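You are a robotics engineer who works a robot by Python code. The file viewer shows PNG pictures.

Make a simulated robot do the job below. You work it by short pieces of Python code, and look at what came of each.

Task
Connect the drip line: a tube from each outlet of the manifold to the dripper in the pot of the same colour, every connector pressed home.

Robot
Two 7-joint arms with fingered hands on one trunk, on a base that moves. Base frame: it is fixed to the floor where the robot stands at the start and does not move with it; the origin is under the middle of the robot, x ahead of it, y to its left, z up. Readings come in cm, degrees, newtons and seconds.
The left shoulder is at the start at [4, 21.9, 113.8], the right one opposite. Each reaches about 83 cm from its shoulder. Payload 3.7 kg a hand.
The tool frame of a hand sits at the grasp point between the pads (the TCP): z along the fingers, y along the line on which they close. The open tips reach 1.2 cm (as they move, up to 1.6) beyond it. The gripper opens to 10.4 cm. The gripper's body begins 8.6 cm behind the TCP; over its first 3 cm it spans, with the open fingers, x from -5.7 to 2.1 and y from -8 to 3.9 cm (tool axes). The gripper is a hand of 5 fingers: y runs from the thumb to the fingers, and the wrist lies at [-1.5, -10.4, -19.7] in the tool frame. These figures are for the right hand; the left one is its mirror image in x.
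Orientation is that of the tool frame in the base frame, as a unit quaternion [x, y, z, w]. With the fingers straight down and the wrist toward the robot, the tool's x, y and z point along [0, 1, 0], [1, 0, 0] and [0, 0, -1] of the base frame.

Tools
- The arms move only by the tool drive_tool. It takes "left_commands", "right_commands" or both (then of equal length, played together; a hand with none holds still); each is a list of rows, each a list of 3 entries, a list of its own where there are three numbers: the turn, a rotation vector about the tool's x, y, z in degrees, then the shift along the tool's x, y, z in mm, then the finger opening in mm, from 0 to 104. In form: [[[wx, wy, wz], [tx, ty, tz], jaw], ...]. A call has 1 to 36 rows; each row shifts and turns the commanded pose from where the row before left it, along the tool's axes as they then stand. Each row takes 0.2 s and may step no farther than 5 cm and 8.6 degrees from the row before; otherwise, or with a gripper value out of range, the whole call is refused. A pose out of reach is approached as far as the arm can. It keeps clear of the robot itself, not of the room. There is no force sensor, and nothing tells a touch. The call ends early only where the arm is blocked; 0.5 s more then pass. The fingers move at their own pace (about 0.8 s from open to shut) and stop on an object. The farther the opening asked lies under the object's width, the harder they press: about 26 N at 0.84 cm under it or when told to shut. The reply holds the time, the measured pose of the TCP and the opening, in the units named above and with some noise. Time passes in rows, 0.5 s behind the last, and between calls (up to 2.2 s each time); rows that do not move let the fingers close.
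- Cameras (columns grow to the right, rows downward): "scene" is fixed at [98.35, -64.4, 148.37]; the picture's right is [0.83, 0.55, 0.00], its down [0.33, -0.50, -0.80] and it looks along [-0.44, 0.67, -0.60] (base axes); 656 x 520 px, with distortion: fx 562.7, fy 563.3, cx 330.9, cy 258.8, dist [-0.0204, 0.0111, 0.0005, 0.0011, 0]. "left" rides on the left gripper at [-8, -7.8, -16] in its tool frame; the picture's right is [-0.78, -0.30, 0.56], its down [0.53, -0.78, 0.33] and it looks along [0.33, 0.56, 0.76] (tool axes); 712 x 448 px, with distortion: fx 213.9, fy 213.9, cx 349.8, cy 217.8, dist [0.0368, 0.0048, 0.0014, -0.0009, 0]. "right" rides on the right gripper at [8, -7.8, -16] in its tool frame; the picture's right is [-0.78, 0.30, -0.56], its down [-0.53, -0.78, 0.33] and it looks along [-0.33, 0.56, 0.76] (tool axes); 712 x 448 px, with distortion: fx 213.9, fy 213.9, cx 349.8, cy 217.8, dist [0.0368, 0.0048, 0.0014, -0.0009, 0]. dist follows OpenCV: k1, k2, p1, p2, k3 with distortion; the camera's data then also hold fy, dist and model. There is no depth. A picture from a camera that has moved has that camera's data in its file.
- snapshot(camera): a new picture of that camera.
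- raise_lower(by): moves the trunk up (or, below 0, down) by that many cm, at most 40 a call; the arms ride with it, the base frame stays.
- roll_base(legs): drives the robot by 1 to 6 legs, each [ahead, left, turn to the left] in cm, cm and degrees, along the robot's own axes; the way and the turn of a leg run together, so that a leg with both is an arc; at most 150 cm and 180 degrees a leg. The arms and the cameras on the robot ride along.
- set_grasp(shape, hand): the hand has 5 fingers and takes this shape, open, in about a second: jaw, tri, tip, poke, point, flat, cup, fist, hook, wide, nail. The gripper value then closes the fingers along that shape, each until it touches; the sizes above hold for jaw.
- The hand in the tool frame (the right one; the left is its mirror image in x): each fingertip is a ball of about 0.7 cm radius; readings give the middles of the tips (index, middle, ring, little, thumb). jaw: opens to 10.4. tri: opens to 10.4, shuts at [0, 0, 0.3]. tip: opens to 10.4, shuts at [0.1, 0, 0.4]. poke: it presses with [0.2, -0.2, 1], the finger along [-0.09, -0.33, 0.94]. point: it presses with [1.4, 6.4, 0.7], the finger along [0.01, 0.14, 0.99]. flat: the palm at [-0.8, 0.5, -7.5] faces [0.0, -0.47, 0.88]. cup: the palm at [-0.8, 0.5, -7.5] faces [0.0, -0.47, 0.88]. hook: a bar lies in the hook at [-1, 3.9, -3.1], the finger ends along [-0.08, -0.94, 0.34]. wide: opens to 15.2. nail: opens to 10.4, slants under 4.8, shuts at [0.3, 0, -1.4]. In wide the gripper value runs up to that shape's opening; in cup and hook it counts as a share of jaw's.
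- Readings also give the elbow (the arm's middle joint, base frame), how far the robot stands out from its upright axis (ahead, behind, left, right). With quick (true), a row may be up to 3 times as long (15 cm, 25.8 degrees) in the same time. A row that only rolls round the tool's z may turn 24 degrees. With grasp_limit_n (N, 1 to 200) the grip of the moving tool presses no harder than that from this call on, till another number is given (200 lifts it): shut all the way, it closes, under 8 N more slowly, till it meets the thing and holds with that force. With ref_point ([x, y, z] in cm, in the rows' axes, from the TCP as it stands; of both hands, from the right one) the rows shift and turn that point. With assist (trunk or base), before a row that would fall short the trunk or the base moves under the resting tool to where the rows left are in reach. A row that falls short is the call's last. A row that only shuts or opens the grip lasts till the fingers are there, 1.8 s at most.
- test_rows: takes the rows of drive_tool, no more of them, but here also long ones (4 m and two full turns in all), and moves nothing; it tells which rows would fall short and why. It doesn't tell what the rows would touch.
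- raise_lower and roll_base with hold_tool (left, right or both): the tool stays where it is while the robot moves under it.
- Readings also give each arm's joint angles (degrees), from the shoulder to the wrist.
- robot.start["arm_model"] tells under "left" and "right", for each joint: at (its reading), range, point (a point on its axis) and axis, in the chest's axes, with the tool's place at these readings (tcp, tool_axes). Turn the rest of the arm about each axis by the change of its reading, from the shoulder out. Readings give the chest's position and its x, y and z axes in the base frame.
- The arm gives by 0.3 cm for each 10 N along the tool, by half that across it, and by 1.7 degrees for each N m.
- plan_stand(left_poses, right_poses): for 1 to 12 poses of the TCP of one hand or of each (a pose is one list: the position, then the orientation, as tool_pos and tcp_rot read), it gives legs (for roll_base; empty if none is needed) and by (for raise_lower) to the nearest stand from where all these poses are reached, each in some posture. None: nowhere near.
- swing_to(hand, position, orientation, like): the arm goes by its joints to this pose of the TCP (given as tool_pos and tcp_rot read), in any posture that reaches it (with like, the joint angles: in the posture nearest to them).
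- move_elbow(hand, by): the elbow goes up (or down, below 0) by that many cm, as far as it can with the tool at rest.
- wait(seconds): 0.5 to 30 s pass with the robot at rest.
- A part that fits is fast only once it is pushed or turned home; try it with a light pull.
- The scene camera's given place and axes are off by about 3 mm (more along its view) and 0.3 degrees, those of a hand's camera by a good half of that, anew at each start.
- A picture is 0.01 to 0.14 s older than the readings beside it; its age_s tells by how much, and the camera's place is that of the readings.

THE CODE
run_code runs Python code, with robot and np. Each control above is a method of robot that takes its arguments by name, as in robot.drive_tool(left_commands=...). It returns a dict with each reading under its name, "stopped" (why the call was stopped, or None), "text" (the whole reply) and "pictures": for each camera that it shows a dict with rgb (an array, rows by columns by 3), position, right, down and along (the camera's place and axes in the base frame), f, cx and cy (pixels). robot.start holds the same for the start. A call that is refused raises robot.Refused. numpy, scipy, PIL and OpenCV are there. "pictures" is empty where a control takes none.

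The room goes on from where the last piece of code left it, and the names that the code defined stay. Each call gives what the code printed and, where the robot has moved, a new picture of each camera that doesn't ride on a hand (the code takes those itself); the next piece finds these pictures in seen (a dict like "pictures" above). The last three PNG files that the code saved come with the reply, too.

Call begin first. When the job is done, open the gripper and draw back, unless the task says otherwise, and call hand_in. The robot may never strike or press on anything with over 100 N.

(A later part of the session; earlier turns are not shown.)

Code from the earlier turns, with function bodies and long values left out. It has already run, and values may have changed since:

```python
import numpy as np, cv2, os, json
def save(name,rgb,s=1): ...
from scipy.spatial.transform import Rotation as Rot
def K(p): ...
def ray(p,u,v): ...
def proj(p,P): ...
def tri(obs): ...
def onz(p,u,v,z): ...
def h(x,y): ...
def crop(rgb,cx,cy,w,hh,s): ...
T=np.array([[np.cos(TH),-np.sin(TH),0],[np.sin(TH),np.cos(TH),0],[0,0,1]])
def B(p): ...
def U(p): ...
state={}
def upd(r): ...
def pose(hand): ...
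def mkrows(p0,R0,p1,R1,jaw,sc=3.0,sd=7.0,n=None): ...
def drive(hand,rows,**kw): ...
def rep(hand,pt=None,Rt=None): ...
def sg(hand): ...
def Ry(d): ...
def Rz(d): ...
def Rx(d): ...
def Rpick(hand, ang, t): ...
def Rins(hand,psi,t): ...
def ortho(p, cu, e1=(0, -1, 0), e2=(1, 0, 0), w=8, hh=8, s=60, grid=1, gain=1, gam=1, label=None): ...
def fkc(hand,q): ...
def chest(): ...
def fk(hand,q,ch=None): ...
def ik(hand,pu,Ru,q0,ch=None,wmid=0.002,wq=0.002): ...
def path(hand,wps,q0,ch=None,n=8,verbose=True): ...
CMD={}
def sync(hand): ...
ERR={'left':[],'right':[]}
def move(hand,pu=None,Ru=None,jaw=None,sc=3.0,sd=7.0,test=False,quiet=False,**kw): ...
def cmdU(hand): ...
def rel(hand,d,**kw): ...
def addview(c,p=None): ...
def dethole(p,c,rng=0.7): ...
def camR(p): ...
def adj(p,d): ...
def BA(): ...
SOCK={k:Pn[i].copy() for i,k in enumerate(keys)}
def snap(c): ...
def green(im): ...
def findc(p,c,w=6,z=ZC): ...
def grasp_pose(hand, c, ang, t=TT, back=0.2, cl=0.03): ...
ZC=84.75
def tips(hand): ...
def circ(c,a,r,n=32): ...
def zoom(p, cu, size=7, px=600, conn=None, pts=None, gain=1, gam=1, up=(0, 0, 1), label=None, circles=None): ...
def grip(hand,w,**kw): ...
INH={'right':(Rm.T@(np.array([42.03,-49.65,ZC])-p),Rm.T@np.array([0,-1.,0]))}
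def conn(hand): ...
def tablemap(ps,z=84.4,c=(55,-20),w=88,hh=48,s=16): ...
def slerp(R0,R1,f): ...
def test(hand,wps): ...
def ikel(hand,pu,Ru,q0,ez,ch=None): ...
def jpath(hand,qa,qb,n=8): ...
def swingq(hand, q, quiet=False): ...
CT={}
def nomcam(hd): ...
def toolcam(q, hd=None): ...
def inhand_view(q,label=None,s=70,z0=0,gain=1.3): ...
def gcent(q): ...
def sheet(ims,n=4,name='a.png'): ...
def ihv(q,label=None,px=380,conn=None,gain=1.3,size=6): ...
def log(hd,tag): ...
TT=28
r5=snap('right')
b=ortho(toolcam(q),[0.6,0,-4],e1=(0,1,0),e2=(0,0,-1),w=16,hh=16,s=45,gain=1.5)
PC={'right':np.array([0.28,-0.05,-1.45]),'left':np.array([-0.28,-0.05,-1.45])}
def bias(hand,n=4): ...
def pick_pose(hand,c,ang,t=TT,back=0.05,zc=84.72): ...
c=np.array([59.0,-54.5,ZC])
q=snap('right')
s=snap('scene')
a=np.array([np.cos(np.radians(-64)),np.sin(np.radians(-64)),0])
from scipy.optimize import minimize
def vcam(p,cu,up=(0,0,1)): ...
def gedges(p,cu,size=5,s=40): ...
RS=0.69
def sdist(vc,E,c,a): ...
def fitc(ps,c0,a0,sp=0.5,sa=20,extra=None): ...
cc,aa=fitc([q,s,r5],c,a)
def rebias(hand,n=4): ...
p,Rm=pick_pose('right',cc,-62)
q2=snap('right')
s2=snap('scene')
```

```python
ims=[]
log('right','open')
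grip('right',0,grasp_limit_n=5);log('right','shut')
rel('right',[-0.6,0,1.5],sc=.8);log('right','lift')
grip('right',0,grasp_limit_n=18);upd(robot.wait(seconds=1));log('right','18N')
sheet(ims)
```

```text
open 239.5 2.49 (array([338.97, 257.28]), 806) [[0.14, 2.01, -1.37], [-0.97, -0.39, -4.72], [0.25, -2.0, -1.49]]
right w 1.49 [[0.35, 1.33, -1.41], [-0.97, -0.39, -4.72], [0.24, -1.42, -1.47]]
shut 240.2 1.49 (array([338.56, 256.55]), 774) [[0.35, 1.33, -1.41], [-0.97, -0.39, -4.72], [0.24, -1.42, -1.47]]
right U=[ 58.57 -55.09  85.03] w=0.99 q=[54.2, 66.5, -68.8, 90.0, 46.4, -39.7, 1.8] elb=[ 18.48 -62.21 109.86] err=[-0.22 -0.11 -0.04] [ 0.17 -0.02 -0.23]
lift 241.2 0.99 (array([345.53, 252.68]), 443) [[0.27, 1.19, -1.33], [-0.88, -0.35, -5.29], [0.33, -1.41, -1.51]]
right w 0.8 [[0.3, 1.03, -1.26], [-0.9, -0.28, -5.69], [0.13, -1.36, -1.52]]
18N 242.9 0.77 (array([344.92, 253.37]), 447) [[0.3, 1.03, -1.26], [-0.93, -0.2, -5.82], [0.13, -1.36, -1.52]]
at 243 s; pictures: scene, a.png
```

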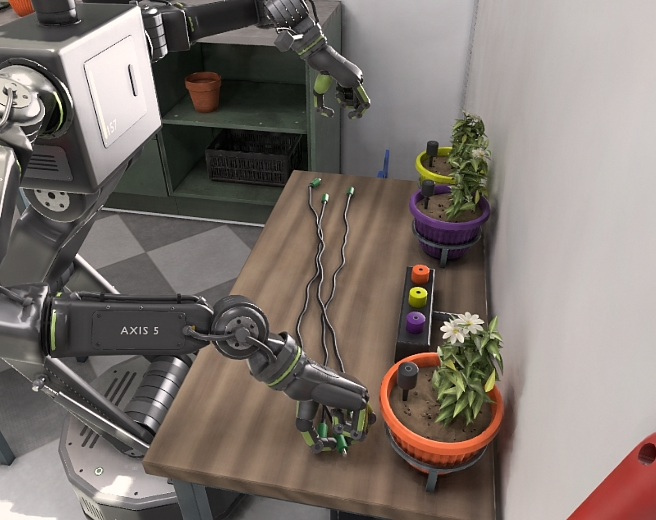

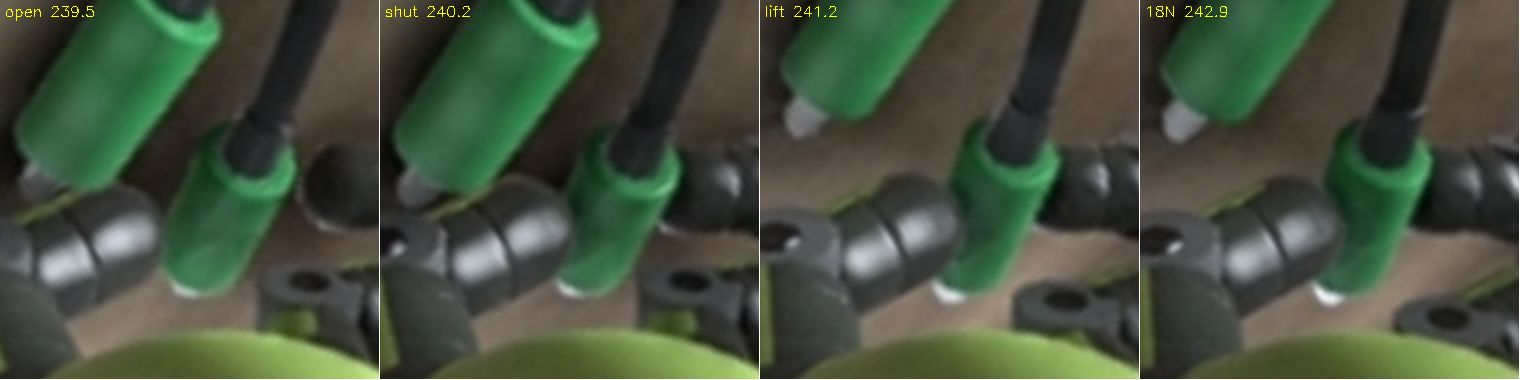

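```python
p,Rm=cmdU('right')
move('right',p+[-4,1,4],None,sc=1.5)
move('right',[55,-46,98],None,sc=2)
ims=[];log('right','up')
move('right',[61,-33,99],Rins('right',0,32),sc=1.5,sd=5)
log('right','turned')
q=snap('right');s=snap('scene');l=snap('left')
p,Rm=cmdU('right');c=p+Rm@PC['right']
save('a.png',np.hstack(ims+[zoom(s,c,size=8,px=380,gain=1.3),zoom(l,c,size=8,px=380)]));save('r.png',q['rgb'],2)
```

```text
right U=[ 54.67 -53.94  89.  ] w=0.76 q=[54.2, 74.5, -66.8, 103.5, 46.2, -45.2, 6.6] elb=[ 15.02 -63.95 112.43] err=[-0.12  0.04 -0.07] [ 0.16 -0.12  0.05]
right U=[ 54.95 -45.84  98.1 ] w=0.76 q=[64.2, 67.2, -61.5, 113.2, 48.4, -67.5, 10.6] elb=[ 19.26 -62.16 112.7 ] err=[-0.05  0.16  0.1 ] [ 0.16 -0.12  0.05]
up 245.9 0.76 (array([351.88, 251.99]), 353) [[0.3, 1.03, -1.26], [-0.93, -0.2, -5.82], [0.13, -1.36, -1.52]]
right U=[ 61.03 -33.15  99.04] w=0.82 q=[42.8, 22.8, -47.4, 106.2, -20.4, -108.5, 139.4] elb=[ 27.46 -44.54  96.84] err=[ 0.03 -0.15  0.04] [ 0.05 -0.11 -0.28]
turned 252.8 0.82 (array([350.7 , 253.53]), 454) [[0.35, 0.98, -1.42], [-0.93, -0.2, -5.82], [0.25, -1.43, -1.46]]
at 253 s; pictures: scene, a.png, r.png
```

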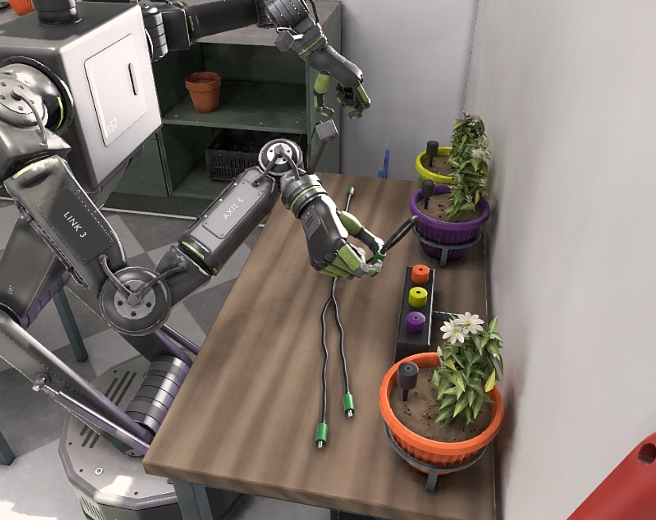

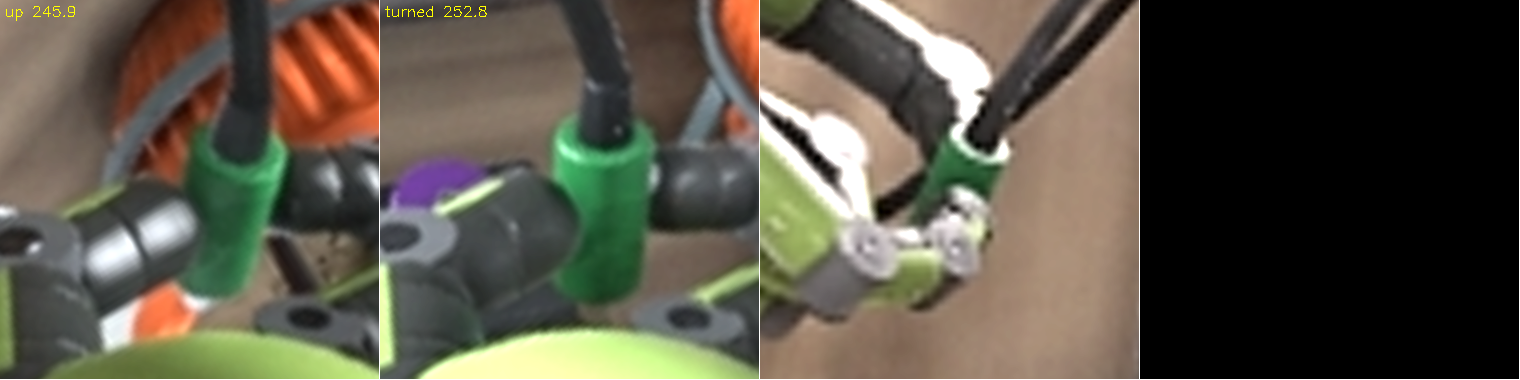

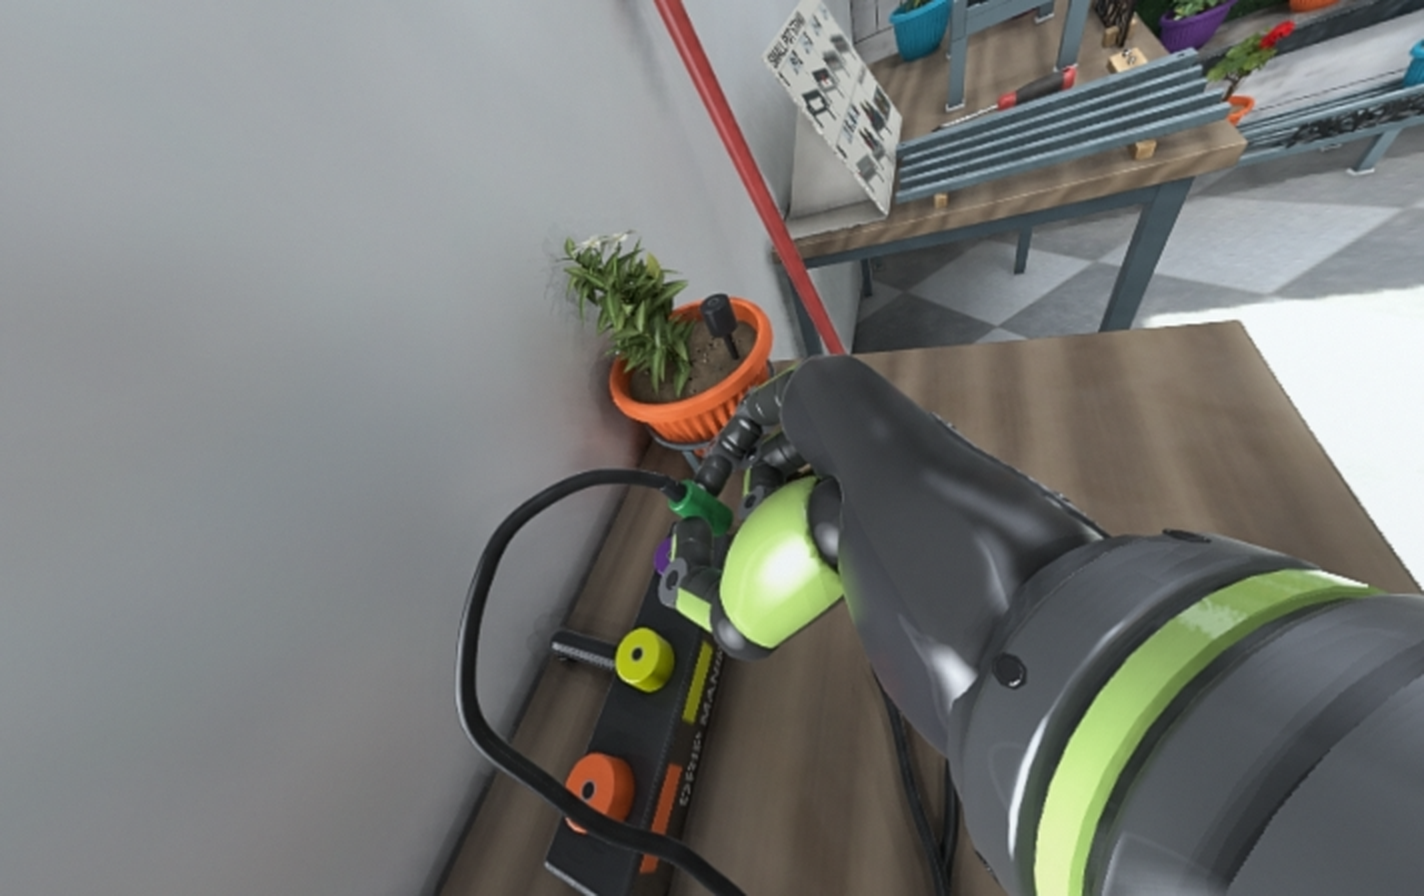

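```python
grip('right',0,grasp_limit_n=200)
def tipmid(hand):
    t=np.array(state[hand+'_fingertips']);return (t[0]+t[4])/2
def in_tool(q,hand,pose_=None):
    # any camera picture re-posed into the tool frame of hand
    if q['cam']==hand: return toolcam(q)
    p,Rm=pose_ or CMD[hand];o=dict(q)
    o['position']=T@(Rm.T@(np.array(q['position'])-p))
    for k in('right','down','along'): o[k]=T@(Rm.T@np.array(q[k]))
    return o
def fit_inhand(hand,qs,t0,c0=None):
    c0=np.array([0.25*sg(hand),-0.2,-1.35]) if c0 is None else c0
    a0=np.array([-sg(hand)*np.cos(np.radians(t0)),0,np.sin(np.radians(t0))]);m=tipmid(hand)
    def ex(c,a):
        d=m-c;d=d-a*(d@a);return (d[1]/0.07)**2+(np.hypot(d[0],d[2])/0.15)**2+(a[1]/0.05)**2
    c,a=fitc(qs,c0,a0,extra=ex)
    print('in hand c',c,'a',a,'t=%.1f'%np.degrees(np.arctan2(a[2],-sg(hand)*a[0])),'pinch offset along a %.2f'%((m-c)@a))
    return c,a
q=snap('right');s=snap('scene')
qs=[in_tool(x,'right') for x in (q,s)]
INH['right']=fit_inhand('right',qs,3)
def showin(qs,hand,size=6,px=500): return np.hstack([zoom(x,INH[hand][0],size=size,px=px,up=(sg(hand),0,0),conn=INH[hand],gain=1.3) for x in qs])
save('a.png',showin(qs,'right'))
```

```text
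right w 0.81 [[0.23, 1.01, -1.4], [-0.93, -0.2, -5.82], [0.14, -1.36, -1.49]]
in hand c [ 0.19 -0.11 -1.29] a [-0.99  0.09  0.08] t=4.7 pinch offset along a -0.02
at 256 s; pictures: scene, a.png
```

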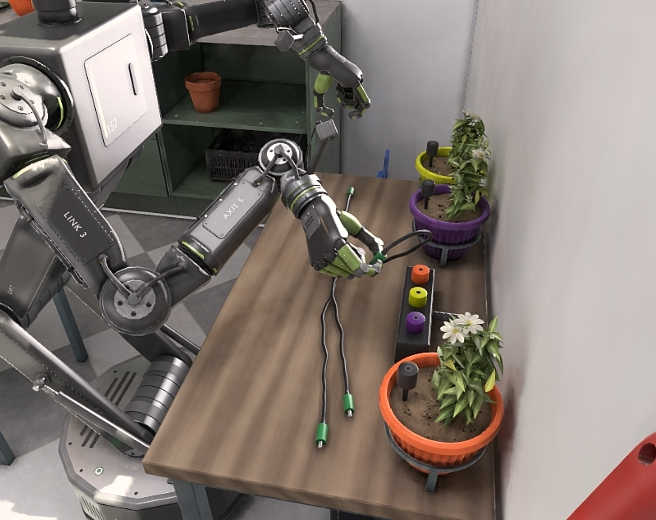

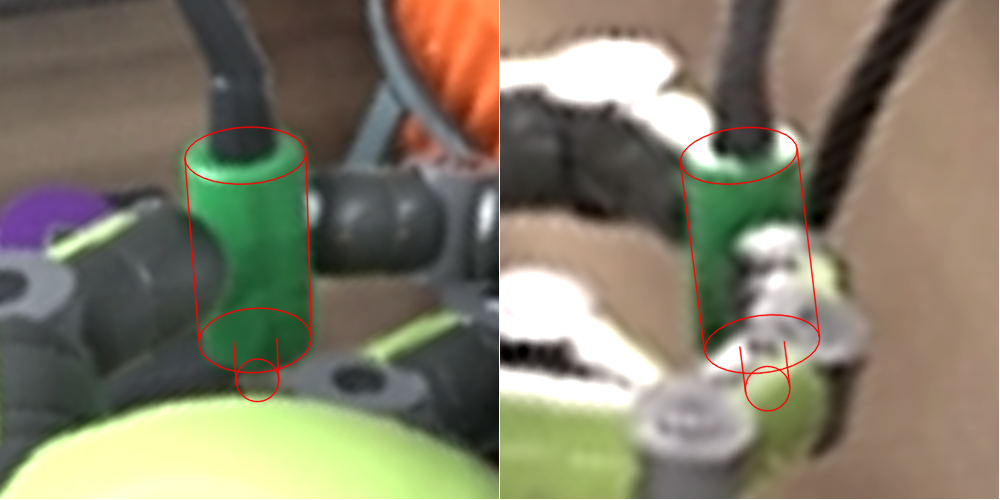

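```python
def tip_to(hand,P,Rm):
    c,a=INH[hand];return np.array(P)-Rm@(c+2.2*a)
Rm=Rins('right',5,20)
test('right',[(tip_to('right',SOCK['mo']+[0,0,3],Rm),Rm),(tip_to('right',SOCK['mo']+[-.6,0,-1],Rm),Rm)])
for cs in (-12,-5,2):
    ch=(np.array([2.4,cs,117.7]),np.eye(3))
    q,e=ikel('right',tip_to('right',SOCK['mo']+[-.6,0,-1],Rm),Rm,state['right_joint angles'],94,ch);print(cs,np.round(q),e)
```

```text
4 every row is in reach
-12 [ 39.   3. -51.  75. -41. -84. 157.] 7.689289261362164e-05
-5 [ 38.  14. -50.  83. -36. -82. 156.] 5.082902631122975e-05
2 [ 34.  23. -44.  87. -32. -76. 154.] 4.7099089824483386e-05
at 258 s; pictures: scene
```

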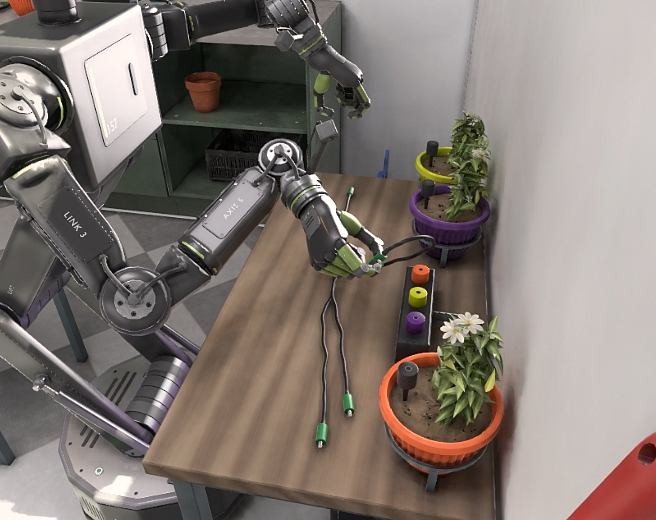

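```python
def campose(hand,camU,Rm): return np.array(camU,float)-Rm@CT[hand][0]
def predcam(hand,p,Rm,P):
    c=p+Rm@CT[hand][0];v=(Rm@CT[hand][1]).T@(np.array(P)-c);return np.array([349.8+213.9*v[0]/v[2],217.8+213.9*v[1]/v[2]])
Rl_=Rpick('left',50,0)@Rx(-15);pl=campose('left',[46,2,112],Rl_);print(pl,pl+Rl_@[1.5,-10.4,-19.7],predcam('left',pl,Rl_,SOCK['mo']+[0,0,3]))
move('left',pl,Rl_)
move('right',tip_to('right',SOCK['mo']+[-2,0,4],Rm),Rm,sc=1.2,sd=4)
q=snap('right');s=snap('scene');l=snap('left')
qs=[in_tool(x,'right') for x in (q,s,l)]
INH['right']=fit_inhand('right',qs,0)
save('a.png',showin(qs,'right'));save('l.png',l['rgb'],2);save('r.png',q['rgb'],2)
```

```text
[60.09  0.62 98.56] [ 49.45  11.51 114.9 ] [423.42 121.75]
left U=[59.94  0.81 98.68] w=2.58 q=[80.2, 48.1, -80.9, 97.9, 73.3, -41.3, 13.4] elb=[ 28.24  32.37 114.02] err=[-0.14  0.19  0.12] [-0.25  0.02 -0.  ]
right U=[ 66.14 -22.    96.65] w=0.82 q=[43.1, 7.5, -53.8, 86.1, -35.4, -93.6, 152.2] elb=[ 28.88 -35.98  95.49] err=[0.05 0.03 0.16] [ 0.2  -0.13  0.14]
in hand c [ 0.24 -0.13 -1.39] a [-0.98  0.14 -0.1 ] t=-5.9 pinch offset along a -0.08
at 265 s; pictures: scene, a.png, l.png, r.png
```

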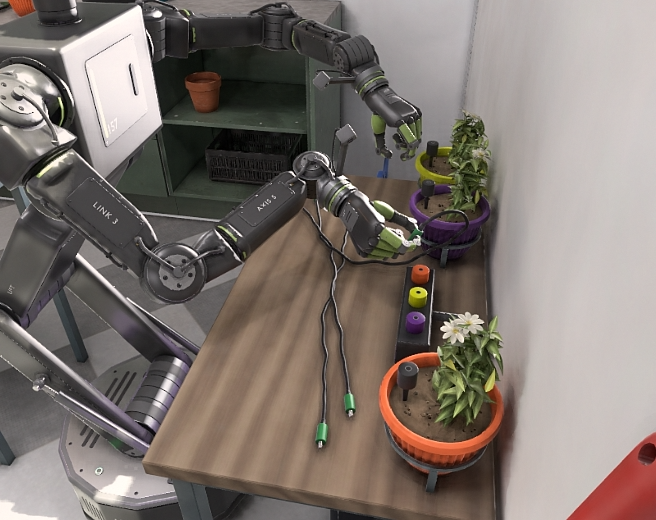

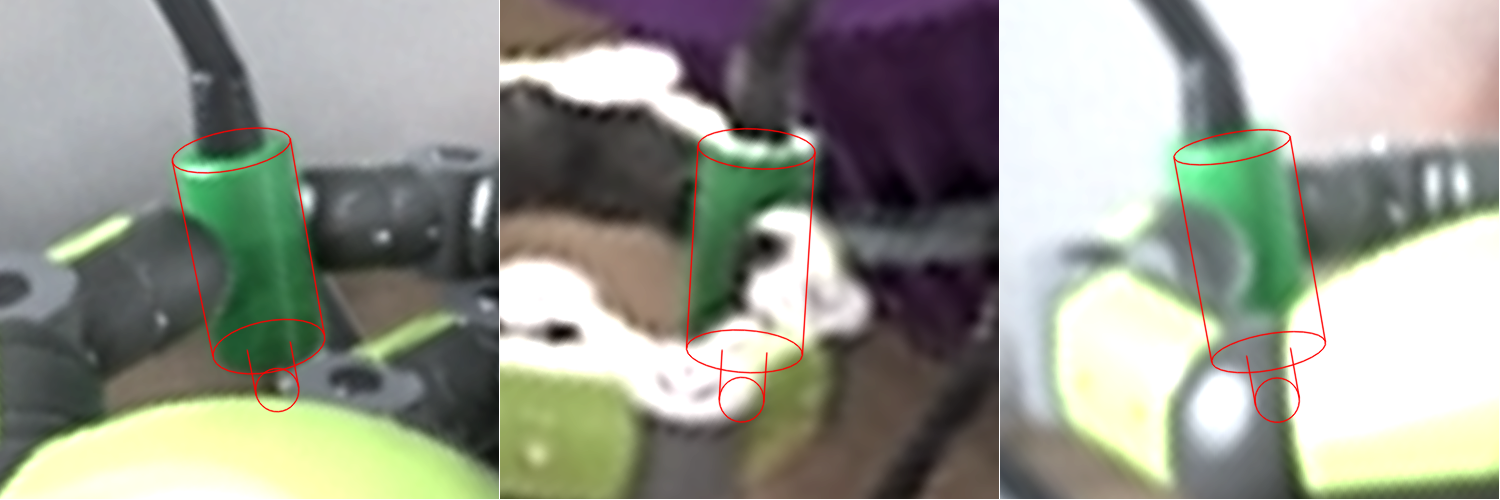

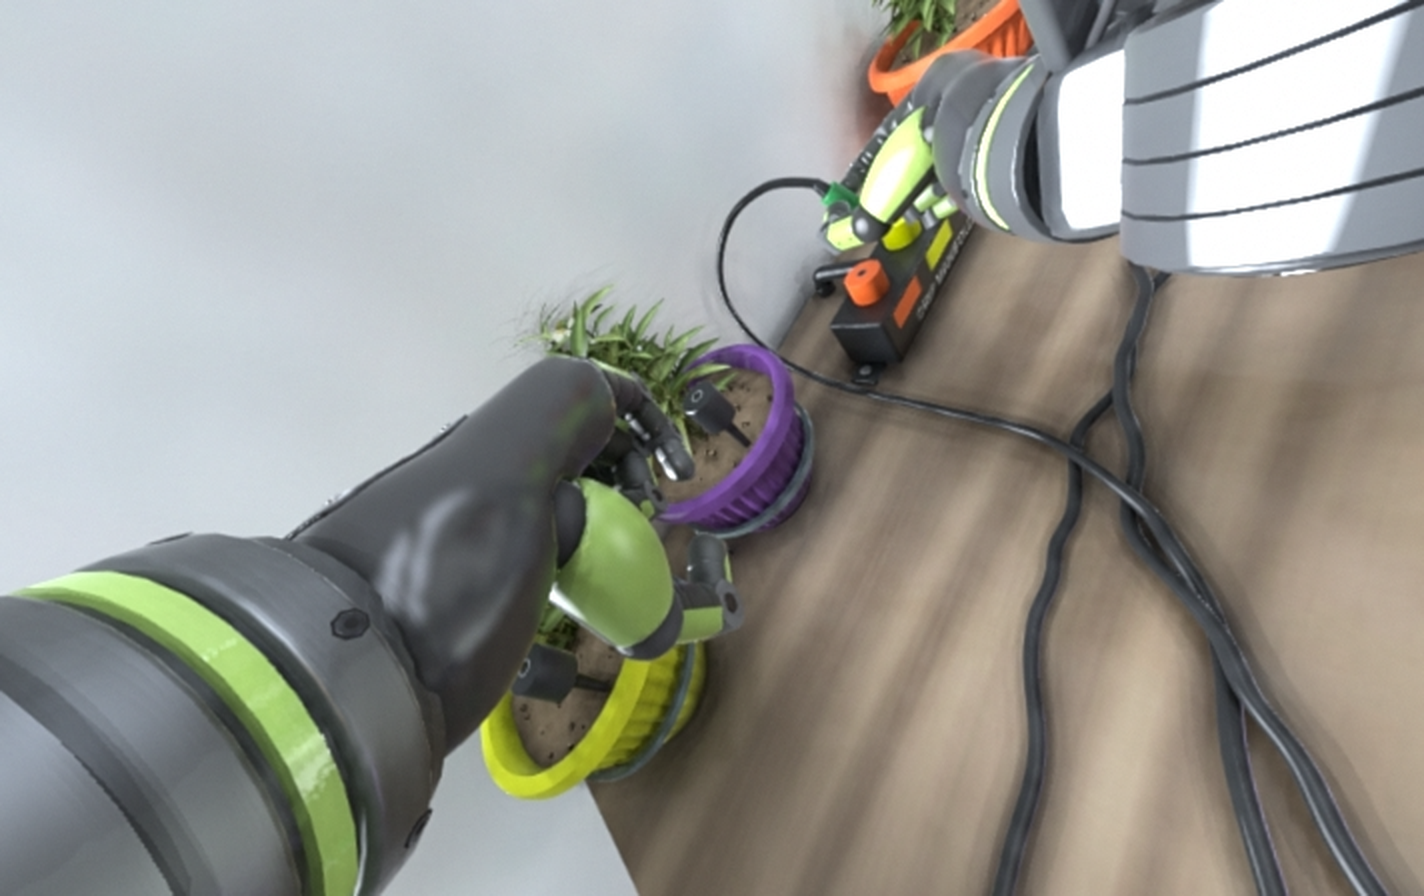

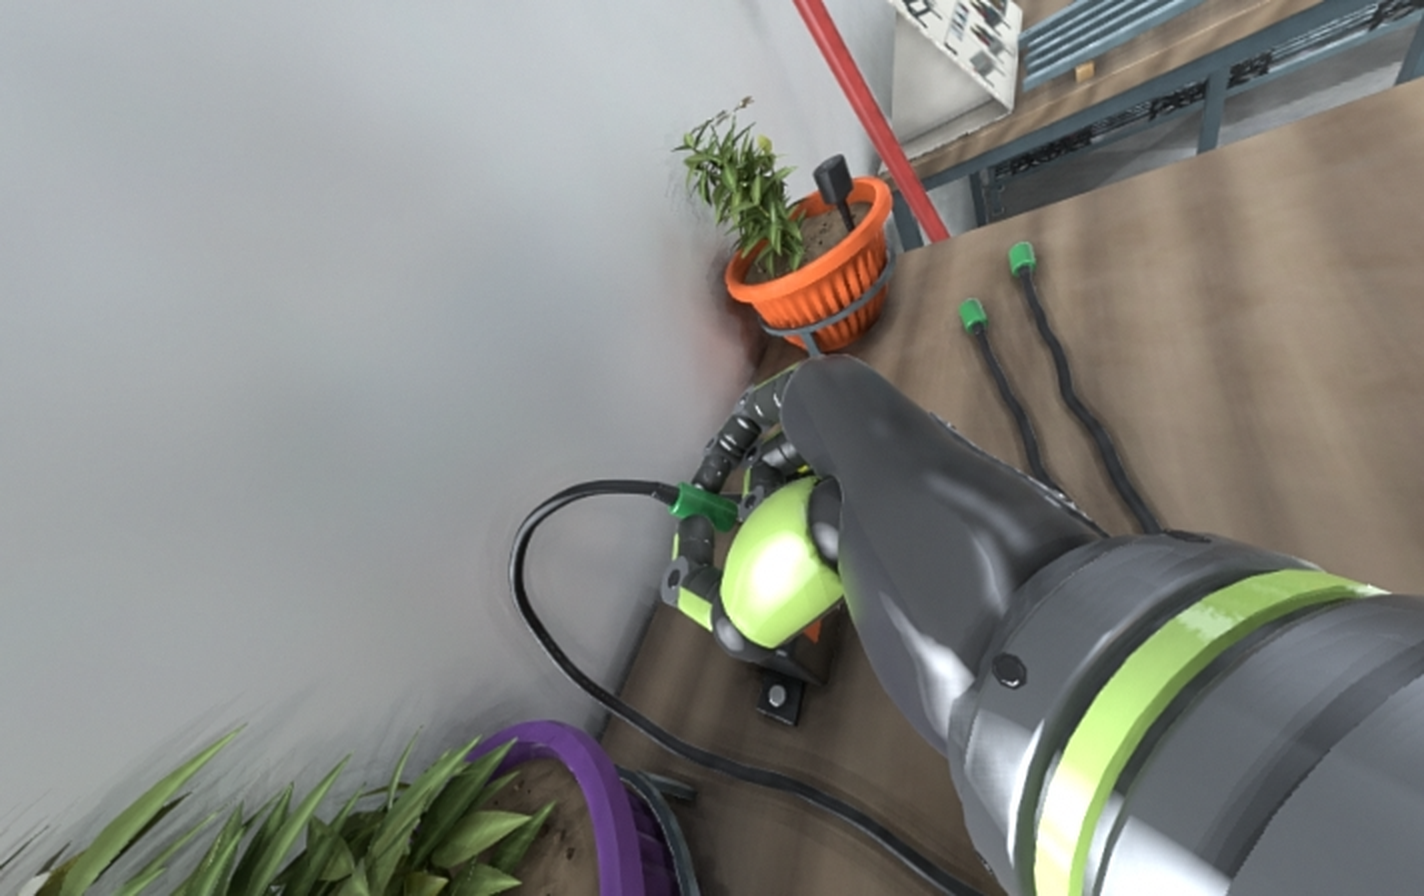

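```python
move('left',[48,8,106],Rpick('left',90,0))
move('right',[60,-34,100],Rins('right',15,25),sc=1.5,sd=5)
move('right',[50,-48,97],Rpick('right',-90,10),sc=1.5,sd=5)
move('right',[42,-53,89],Rpick('right',-90,5),sc=1.5,sd=5)
q=snap('right');s=snap('scene')
qs=[in_tool(x,'right') for x in (q,s)]
INH['right']=fit_inhand('right',qs,5)
save('a.png',showin(qs,'right'))
```

```text
left U=[ 47.79   8.02 106.16] w=2.58 q=[92.9, 56.1, -76.0, 123.9, 66.5, -87.8, 65.7] elb=[ 25.13  35.29 119.05] err=[-0.21  0.02  0.16] [-0.19  0.29  0.  ]
right U=[ 59.83 -34.08 100.15] w=0.79 q=[35.0, 35.2, -43.5, 117.9, -15.5, -90.3, 139.9] elb=[ 23.2  -50.87  96.71] err=[-0.17 -0.08  0.15] [-0.13 -0.27 -0.01]
right U=[ 49.88 -47.8   97.27] w=0.8 q=[52.0, 71.5, -47.2, 117.3, 51.9, -77.7, 38.6] elb=[ 16.24 -63.39 111.87] err=[-0.12  0.2   0.27] [ 0.23 -0.03 -0.31]
right U=[ 41.88 -53.02  88.9 ] w=0.68 q=[33.8, 94.4, -55.4, 122.9, 48.4, -43.7, 48.9] elb=[  7.01 -65.17 119.19] err=[-0.12 -0.02 -0.1 ] [ 0.52 -0.08 -0.06]
in hand c [ 0.32 -0.11 -1.33] a [-0.99 -0.02 -0.14] t=-8.0 pinch offset along a 0.08
at 280 s; pictures: scene, a.png
```

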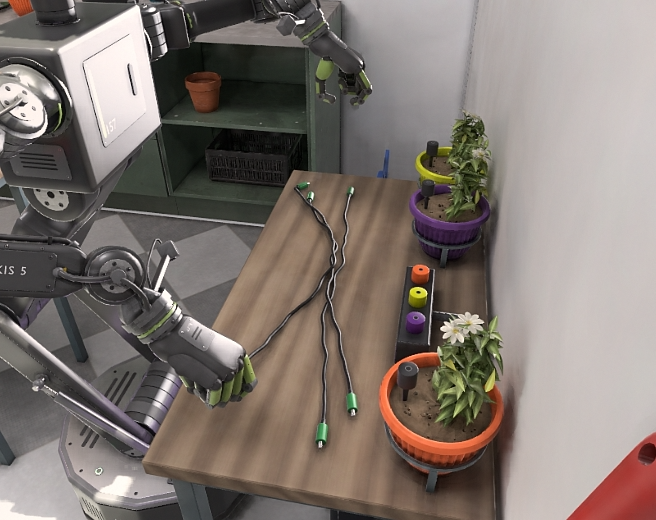

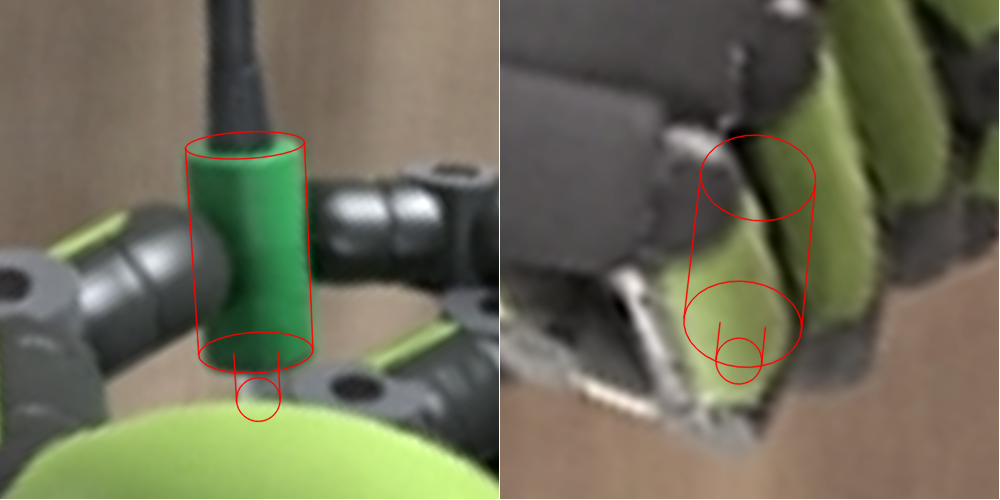

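```python
Rm=Rpick('right',-100,0);p=np.array([41,-52.5,84.9])-Rm@INH['right'][0]
move('right',p+[0,0,1],Rm,sc=1.5);move('right',p,Rm,sc=.5)
grip('right',30);rel('right',[0,0,4],sc=1)
move('right',[46,-54,97],Rpick('right',-95,0))
upd(robot.set_grasp(shape='tri',hand='right'));grip('right',28)
r5=snap('right');l5=snap('left');s=snap('scene')
save('a.png',np.vstack([ortho(l5,[48,-2,84.4],w=48,hh=34,s=28,grid=2)]))
save('b.png',np.vstack([ortho(r5,[48,-40,84.4],w=48,hh=34,s=28,grid=2)]))
```

```text
right U=[ 40.89 -52.76  84.5 ] w=0.68 q=[30.3, 91.9, -60.3, 121.9, 35.7, -42.4, 68.9] elb=[  7.59 -65.63 117.25] err=[-0.16  0.07 -0.07] [ 0.21 -0.15 -0.02]
right U=[ 40.84 -52.86  83.53] w=0.74 q=[29.5, 90.8, -61.0, 120.8, 33.8, -41.8, 69.8] elb=[  7.85 -65.4  117.08] err=[-0.21 -0.02 -0.04] [ 0.21 -0.15 -0.02]
right w 3.01 [[0.19, 2.14, -1.32], [-0.87, -0.32, -4.75], [0.22, -2.25, -1.43]]
right U=[ 41.06 -52.78  87.6 ] w=2.91 q=[31.9, 94.7, -57.3, 124.3, 42.0, -44.3, 65.2] elb=[  6.95 -65.39 118.94] err=[0.01 0.06 0.03] [ 0.21 -0.15 -0.02]
right U=[ 45.8  -54.03  97.14] w=2.91 q=[40.7, 91.1, -43.0, 116.2, 68.3, -56.7, 37.9] elb=[  7.97 -65.64 118.21] err=[-0.2  -0.03  0.14] [ 0.35  0.08 -0.18]
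right w 2.51 [[0.74, 1.72, 0.37], [-0.97, 1.98, 0.28], [-0.01, -1.89, 0.27]]
at 288 s; pictures: scene, a.png, b.png
```

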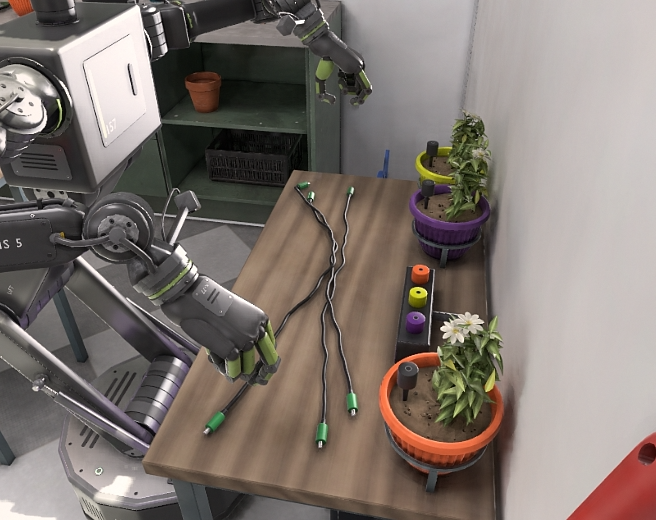

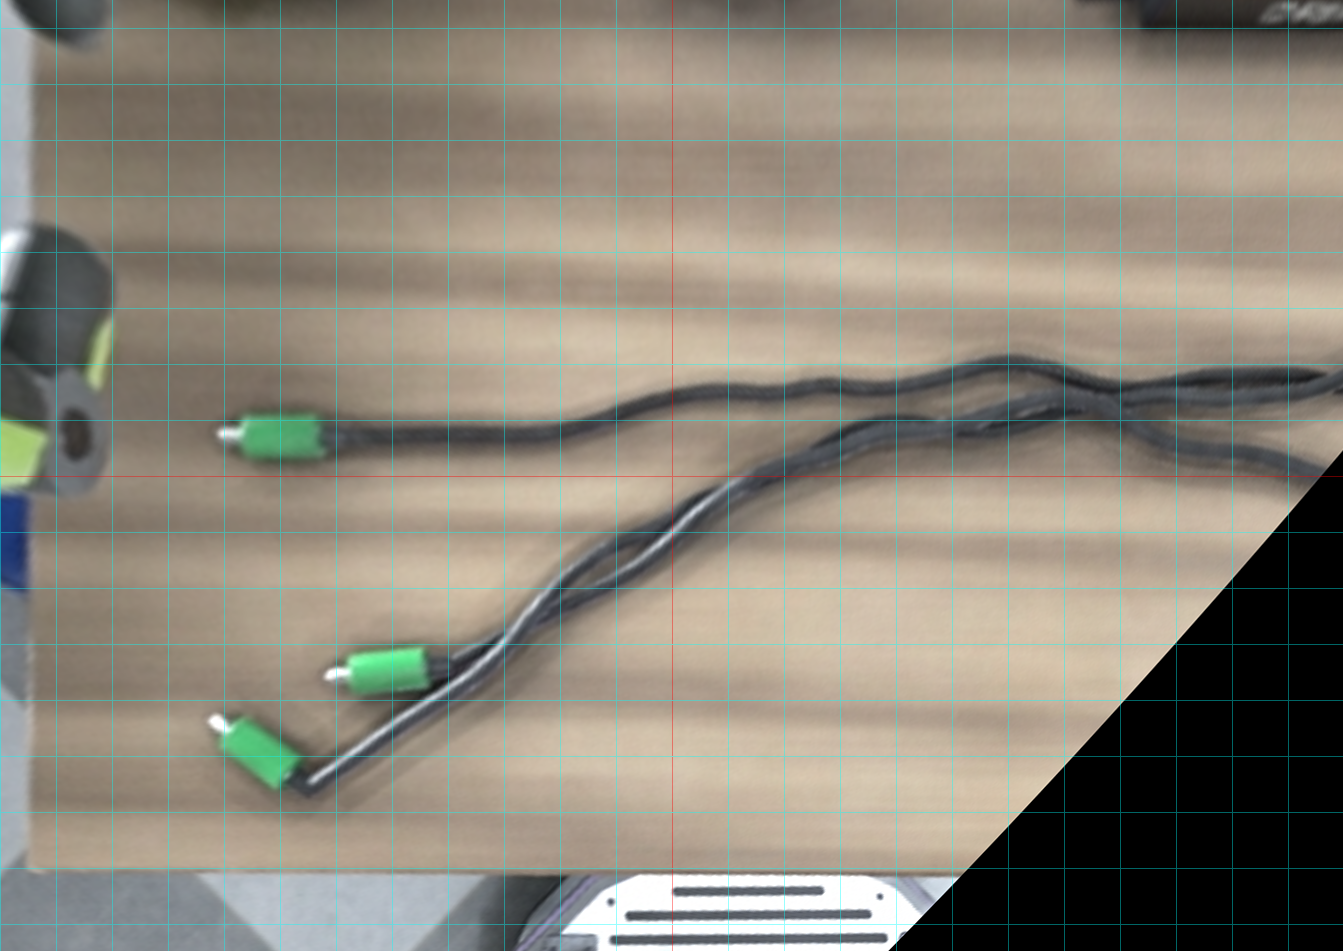

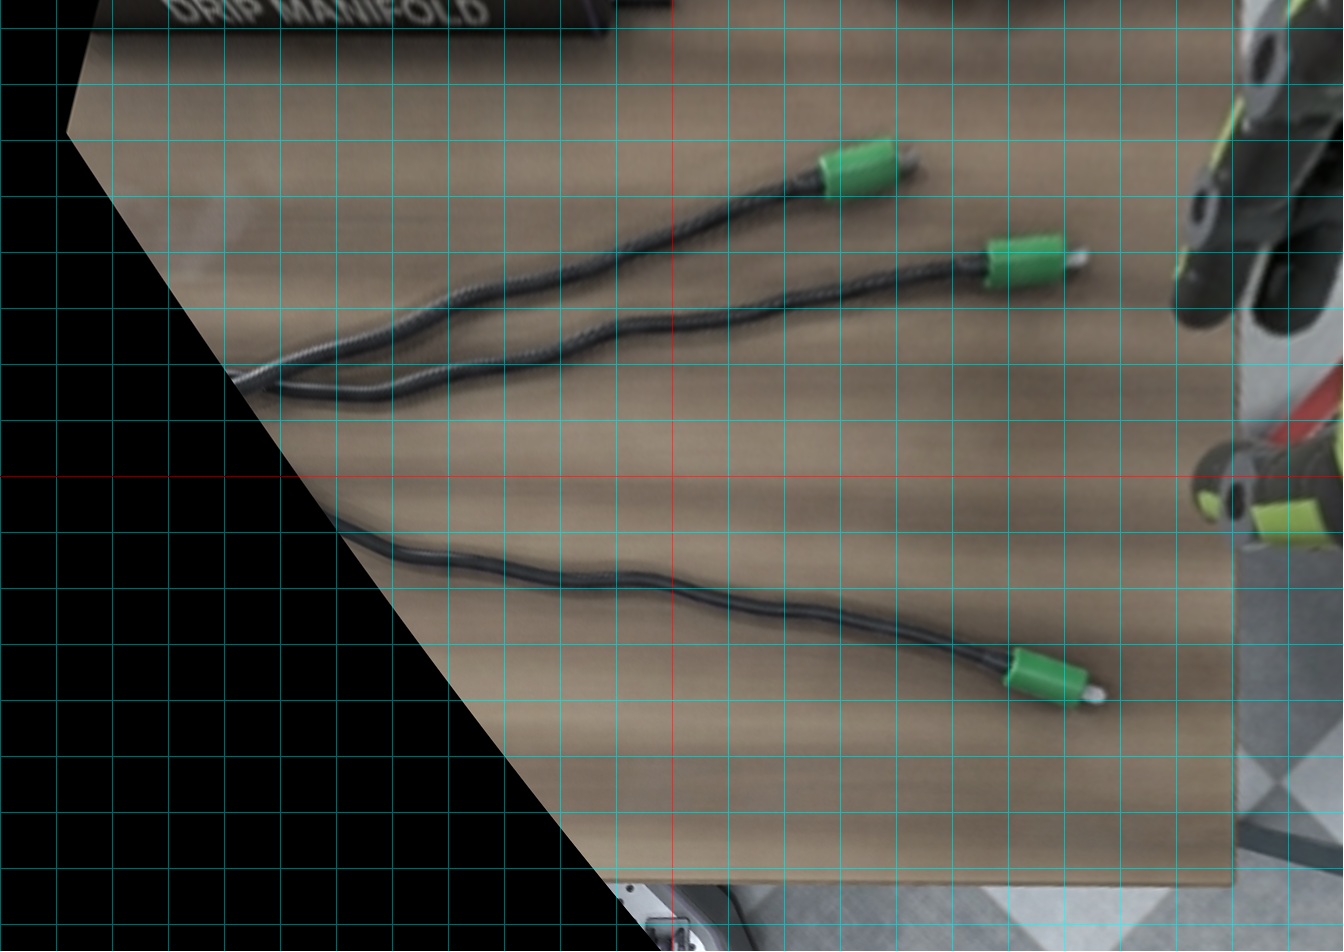

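```python
c,an,_,_=findc(r5,[40.8,-53.4]);print(c,an)
ang=an-180 if an>0 else an
cc,aa=fitc([r5,s],[c[0],c[1],84.73],[np.cos(np.radians(ang)),np.sin(np.radians(ang)),0]);print(cc,aa,np.degrees(np.arctan2(aa[1],aa[0])))
def tri_pose(hand,c,ang,back=0.1,t=0,z=85.22):
    Rm=Rpick(hand,ang,t);a=np.array([np.cos(np.radians(ang)),np.sin(np.radians(ang)),0])
    p=np.array(c,float)-a*back-Rm@[0,-0.15,0.45];p[2]=z+0.85*np.sin(np.radians(t));return p,Rm
def seat_pose(hand,sc,t=8,al=18,ue=33.7,zin=0.18):
    Rm=Ry(-al)@Rpick(hand,-90*sg(hand),t)
    return np.array([ue,sc,84.73])-Rm@[-0.1*sg(hand),-0.15,zin],Rm
ps,Rs=seat_pose('right',-52);print(ps,Rs)
p,Rm=tri_pose('right',cc,ang)
test('right',[(p,Rm),(ps+[0,0,3],Rs),(ps,Rs)])
rebias('right')
move('right',p+[0,0,3],Rm,sc=2);move('right',p+[0,0,0.5],Rm,sc=1)
q=snap('right');print(findc(q,cc),bias('right',2))
save('a.png',zoom(q,cc,size=8,px=600,conn=(cc,aa),pts=tips('right'),gain=1.3))
```

```text
[ 40.79 -53.24  84.8 ] -108.4
[ 40.78 -53.26  84.7 ] [-0.32 -0.94  0.14] -108.93153010225001
[ 33.79 -51.88  84.93] [[ 0.04  0.95  0.31]
 [ 0.99  0.   -0.14]
 [-0.13  0.31 -0.94]]
8 every row is in reach
right U=[ 41.01 -53.27  88.31] w=2.74 q=[31.2, 93.6, -54.2, 125.5, 41.0, -52.3, 73.1] elb=[  7.28 -65.41 119.01] err=[ 0.05 -0.06  0.09] [ 0.1   0.05 -0.14]
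right U=[ 40.98 -53.23  85.7 ] w=2.74 q=[29.1, 91.2, -56.3, 123.7, 35.9, -50.8, 75.9] elb=[  7.75 -65.31 117.25] err=[ 0.02 -0.02 -0.02] [ 0.21  0.09 -0.14]
(array([ 40.8 , -53.22,  84.8 ]), np.float64(-108.7), 3.26, 1.61) [ 0.04 -0.04  0.04]
at 291 s; pictures: scene, a.png
```

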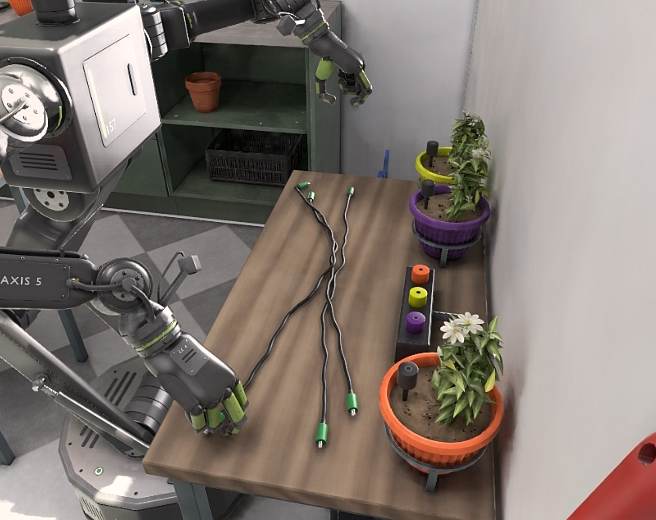

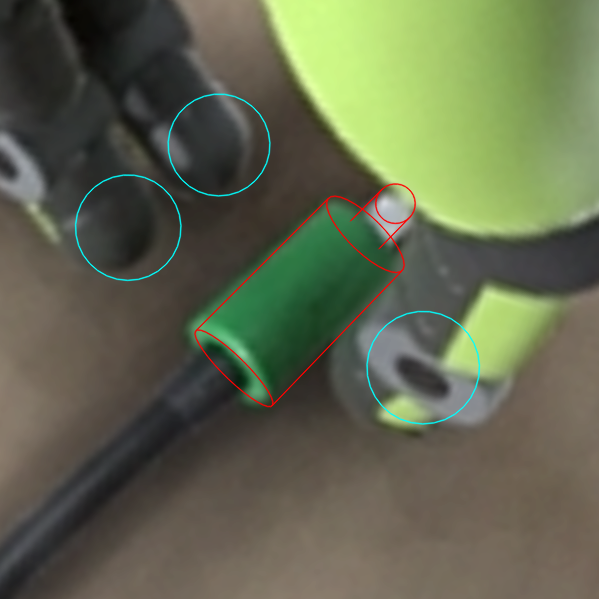

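```python
move('right',p,Rm,sc=.5)
grip('right',0,grasp_limit_n=4);upd(robot.wait(seconds=0.5))
ims=[];log('right','shut')
rel('right',[0,0,1.5],sc=.75);log('right','lift')
move('right',ps+[0,0,1.2],Rs,sc=1.5,sd=4);log('right','edge')
q=snap('right');s=snap('scene')
sheet(ims)
save('b.png',np.hstack([ortho(x,[33.5,-51,84.03],w=12,hh=6,s=60,grid=0.5,gain=1.3) for x in (q,s)]))
```

```text
right U=[ 41.02 -53.11  85.31] w=2.74 q=[28.7, 90.8, -56.7, 123.2, 34.9, -50.4, 76.4] elb=[  8.22 -65.32 117.17] err=[0.06 0.1  0.09] [ 0.06  0.15 -0.14]
right w 0.88 [[0.88, 1.33, 0.43], [-0.87, 1.17, 0.38], [0.0, -1.24, 0.33]]
shut 293.7 0.85 (array([342.46, 255.88]), 380) [[0.88, 1.33, 0.43], [-0.87, 1.17, 0.38], [0.0, -1.24, 0.33]]
right U=[ 41.08 -53.22  86.74] w=0.84 q=[29.7, 92.2, -55.4, 124.5, 37.7, -51.4, 74.9] elb=[  7.63 -65.56 118.07] err=[ 0.12 -0.01  0.02] [ 0.06  0.15 -0.14]
lift 294.5 0.84 (array([341.97, 255.9 ]), 363) [[0.88, 1.33, 0.43], [-0.87, 1.17, 0.38], [0.0, -1.24, 0.33]]
right U=[ 33.86 -51.88  85.98] w=0.86 q=[30.0, 103.2, -86.2, 136.5, -30.9, -45.0, 112.1] elb=[  3.86 -65.2  123.03] err=[ 0.07 -0.01 -0.15] [ 0.38 -0.03 -0.08]
edge 296.4 0.86 (array([341.85, 255.78]), 345) [[0.84, 1.26, 0.43], [-0.87, 1.17, 0.38], [0.0, -1.24, 0.33]]
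at 297 s; pictures: scene, a.png, b.png
```

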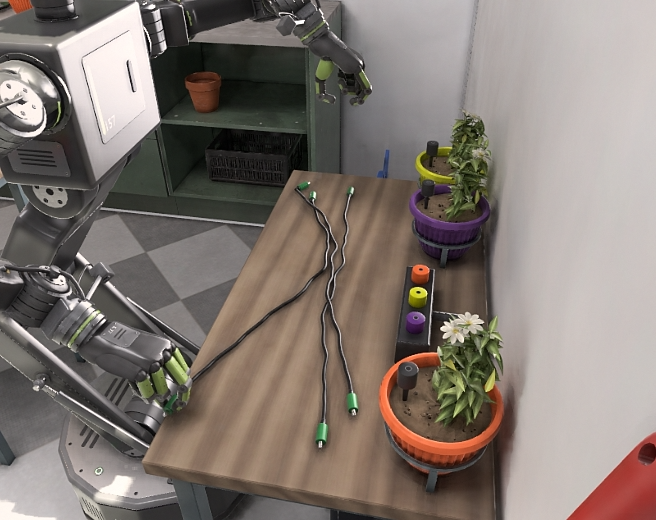

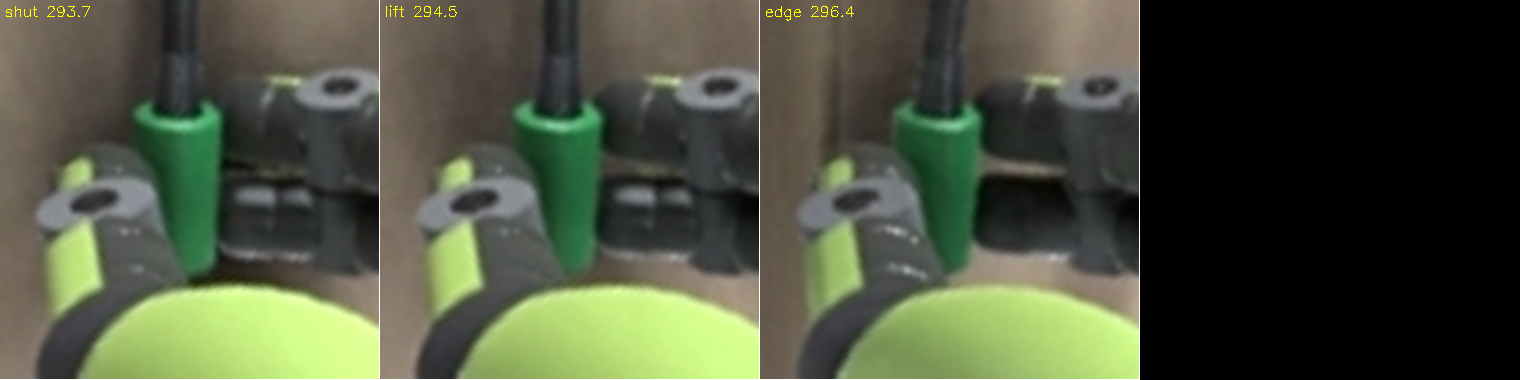

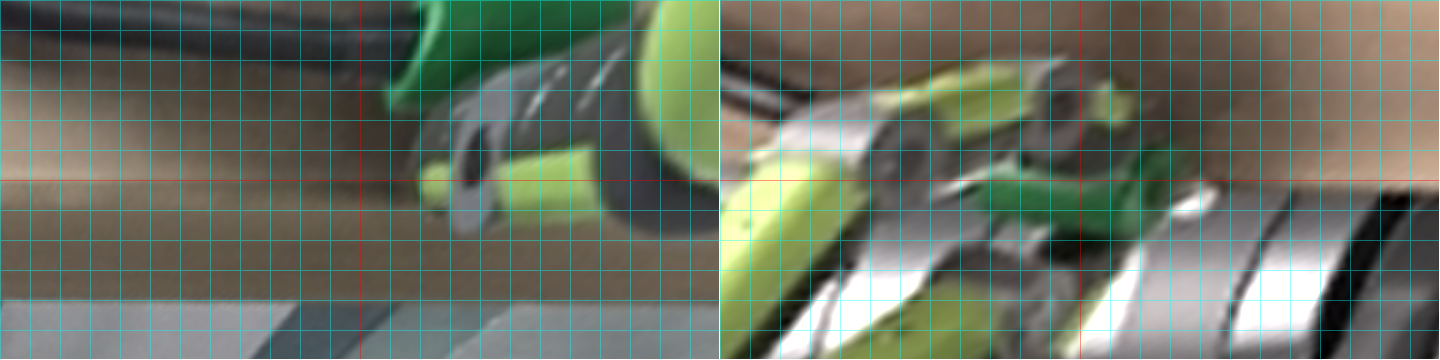

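```python
ps2=ps+[-0.3,0,0];zt=Rs[:,2]
move('right',ps2-zt*0.7,Rs,sc=.5)
ims=[];log('right','-0.7')
for d in (0.35,0.0,-0.3):
    move('right',ps2-zt*d,Rs,sc=.3);log('right',str(-d))
move('right',ps2-zt*1.5,Rs,sc=.6);log('right','up')
for F in (10,18,200):
    grip('right',0,grasp_limit_n=F);upd(robot.wait(seconds=2));log('right',f'{F}N')
    if state['right_width']<0.4: break
sheet(ims)
```

```text
right U=[ 33.26 -51.78  85.66] w=0.86 q=[29.5, 102.8, -87.6, 136.7, -33.0, -46.5, 112.9] elb=[  3.88 -65.41 122.93] err=[-0.02 -0.    0.07] [-0.1   0.07 -0.07]
-0.7 297.5 0.86 (array([341.77, 255.65]), 342) [[0.84, 1.26, 0.43], [-0.87, 1.17, 0.38], [0.0, -1.24, 0.33]]
right U=[ 33.36 -51.83  85.29] w=0.86 q=[29.4, 102.3, -87.8, 136.2, -33.4, -46.6, 113.2] elb=[  4.22 -65.22 122.82] err=[-0.02  0.    0.03] [-0.08 -0.18 -0.05]
-0.35 298.5 0.86 (array([341.9 , 255.52]), 341) [[0.84, 1.26, 0.43], [-0.87, 1.17, 0.38], [0.0, -1.24, 0.33]]
right U=[ 33.29 -51.94  85.12] w=0.94 q=[29.4, 101.9, -87.8, 135.7, -33.6, -46.5, 113.3] elb=[  4.23 -65.51 122.49] err=[-0.2  -0.06  0.19] [-0.08 -0.18 -0.05]
-0.0 299.2 0.94 (array([342.78, 255.57]), 350) [[0.84, 1.26, 0.43], [-0.8, 1.17, 0.4], [0.03, -1.3, 0.26]]
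right U=[ 33.51 -51.9   84.86] w=0.98 q=[29.3, 101.3, -87.8, 135.2, -33.6, -46.6, 113.3] elb=[  4.08 -65.2  122.2 ] err=[-0.07  0.02  0.21] [-0.17 -0.24 -0.06]
0.3 299.7 0.98 (array([344.7 , 255.68]), 376) [[0.84, 1.26, 0.43], [-0.8, 1.17, 0.4], [0.03, -1.3, 0.26]]
right U=[ 33.12 -51.61  86.42] w=0.7 q=[29.5, 104.1, -87.1, 138.1, -32.2, -46.4, 112.4] elb=[  3.6  -65.   123.51] err=[0.08 0.05 0.07] [-0.04 -0.03 -0.05]
up 300.9 0.7 (array([343.53, 255.38]), 350) [[0.84, 1.26, 0.43], [-0.8, 1.17, 0.4], [0.05, -1.31, 0.46]]
right w 0.69 [[0.91, 1.2, 0.36], [-0.88, 1.05, 0.4], [-0.05, -1.21, 0.38]]
10N 303.6 0.71 (array([344.09, 255.58]), 348) [[0.91, 1.2, 0.36], [-0.88, 1.05, 0.4], [0.0, -1.18, 0.34]]
right w 0.74 [[0.74, 1.2, 0.39], [-0.87, 1.0, 0.47], [0.13, -1.17, 0.33]]
18N 306.2 0.64 (array([344.29, 255.49]), 325) [[0.85, 1.17, 0.45], [-0.87, 1.0, 0.47], [0.04, -1.15, 0.3]]
right w 0.46 [[0.83, 0.87, 0.34], [-0.51, 1.09, 0.38], [0.04, -1.15, 0.3]]
200N 308.9 0.01 (array([363.82, 242.03]), 34) [[0.89, 0.37, 0.17], [-1.06, -0.62, -0.28], [0.03, 1.07, -0.43]]
at 309 s; pictures: scene, a.png
```

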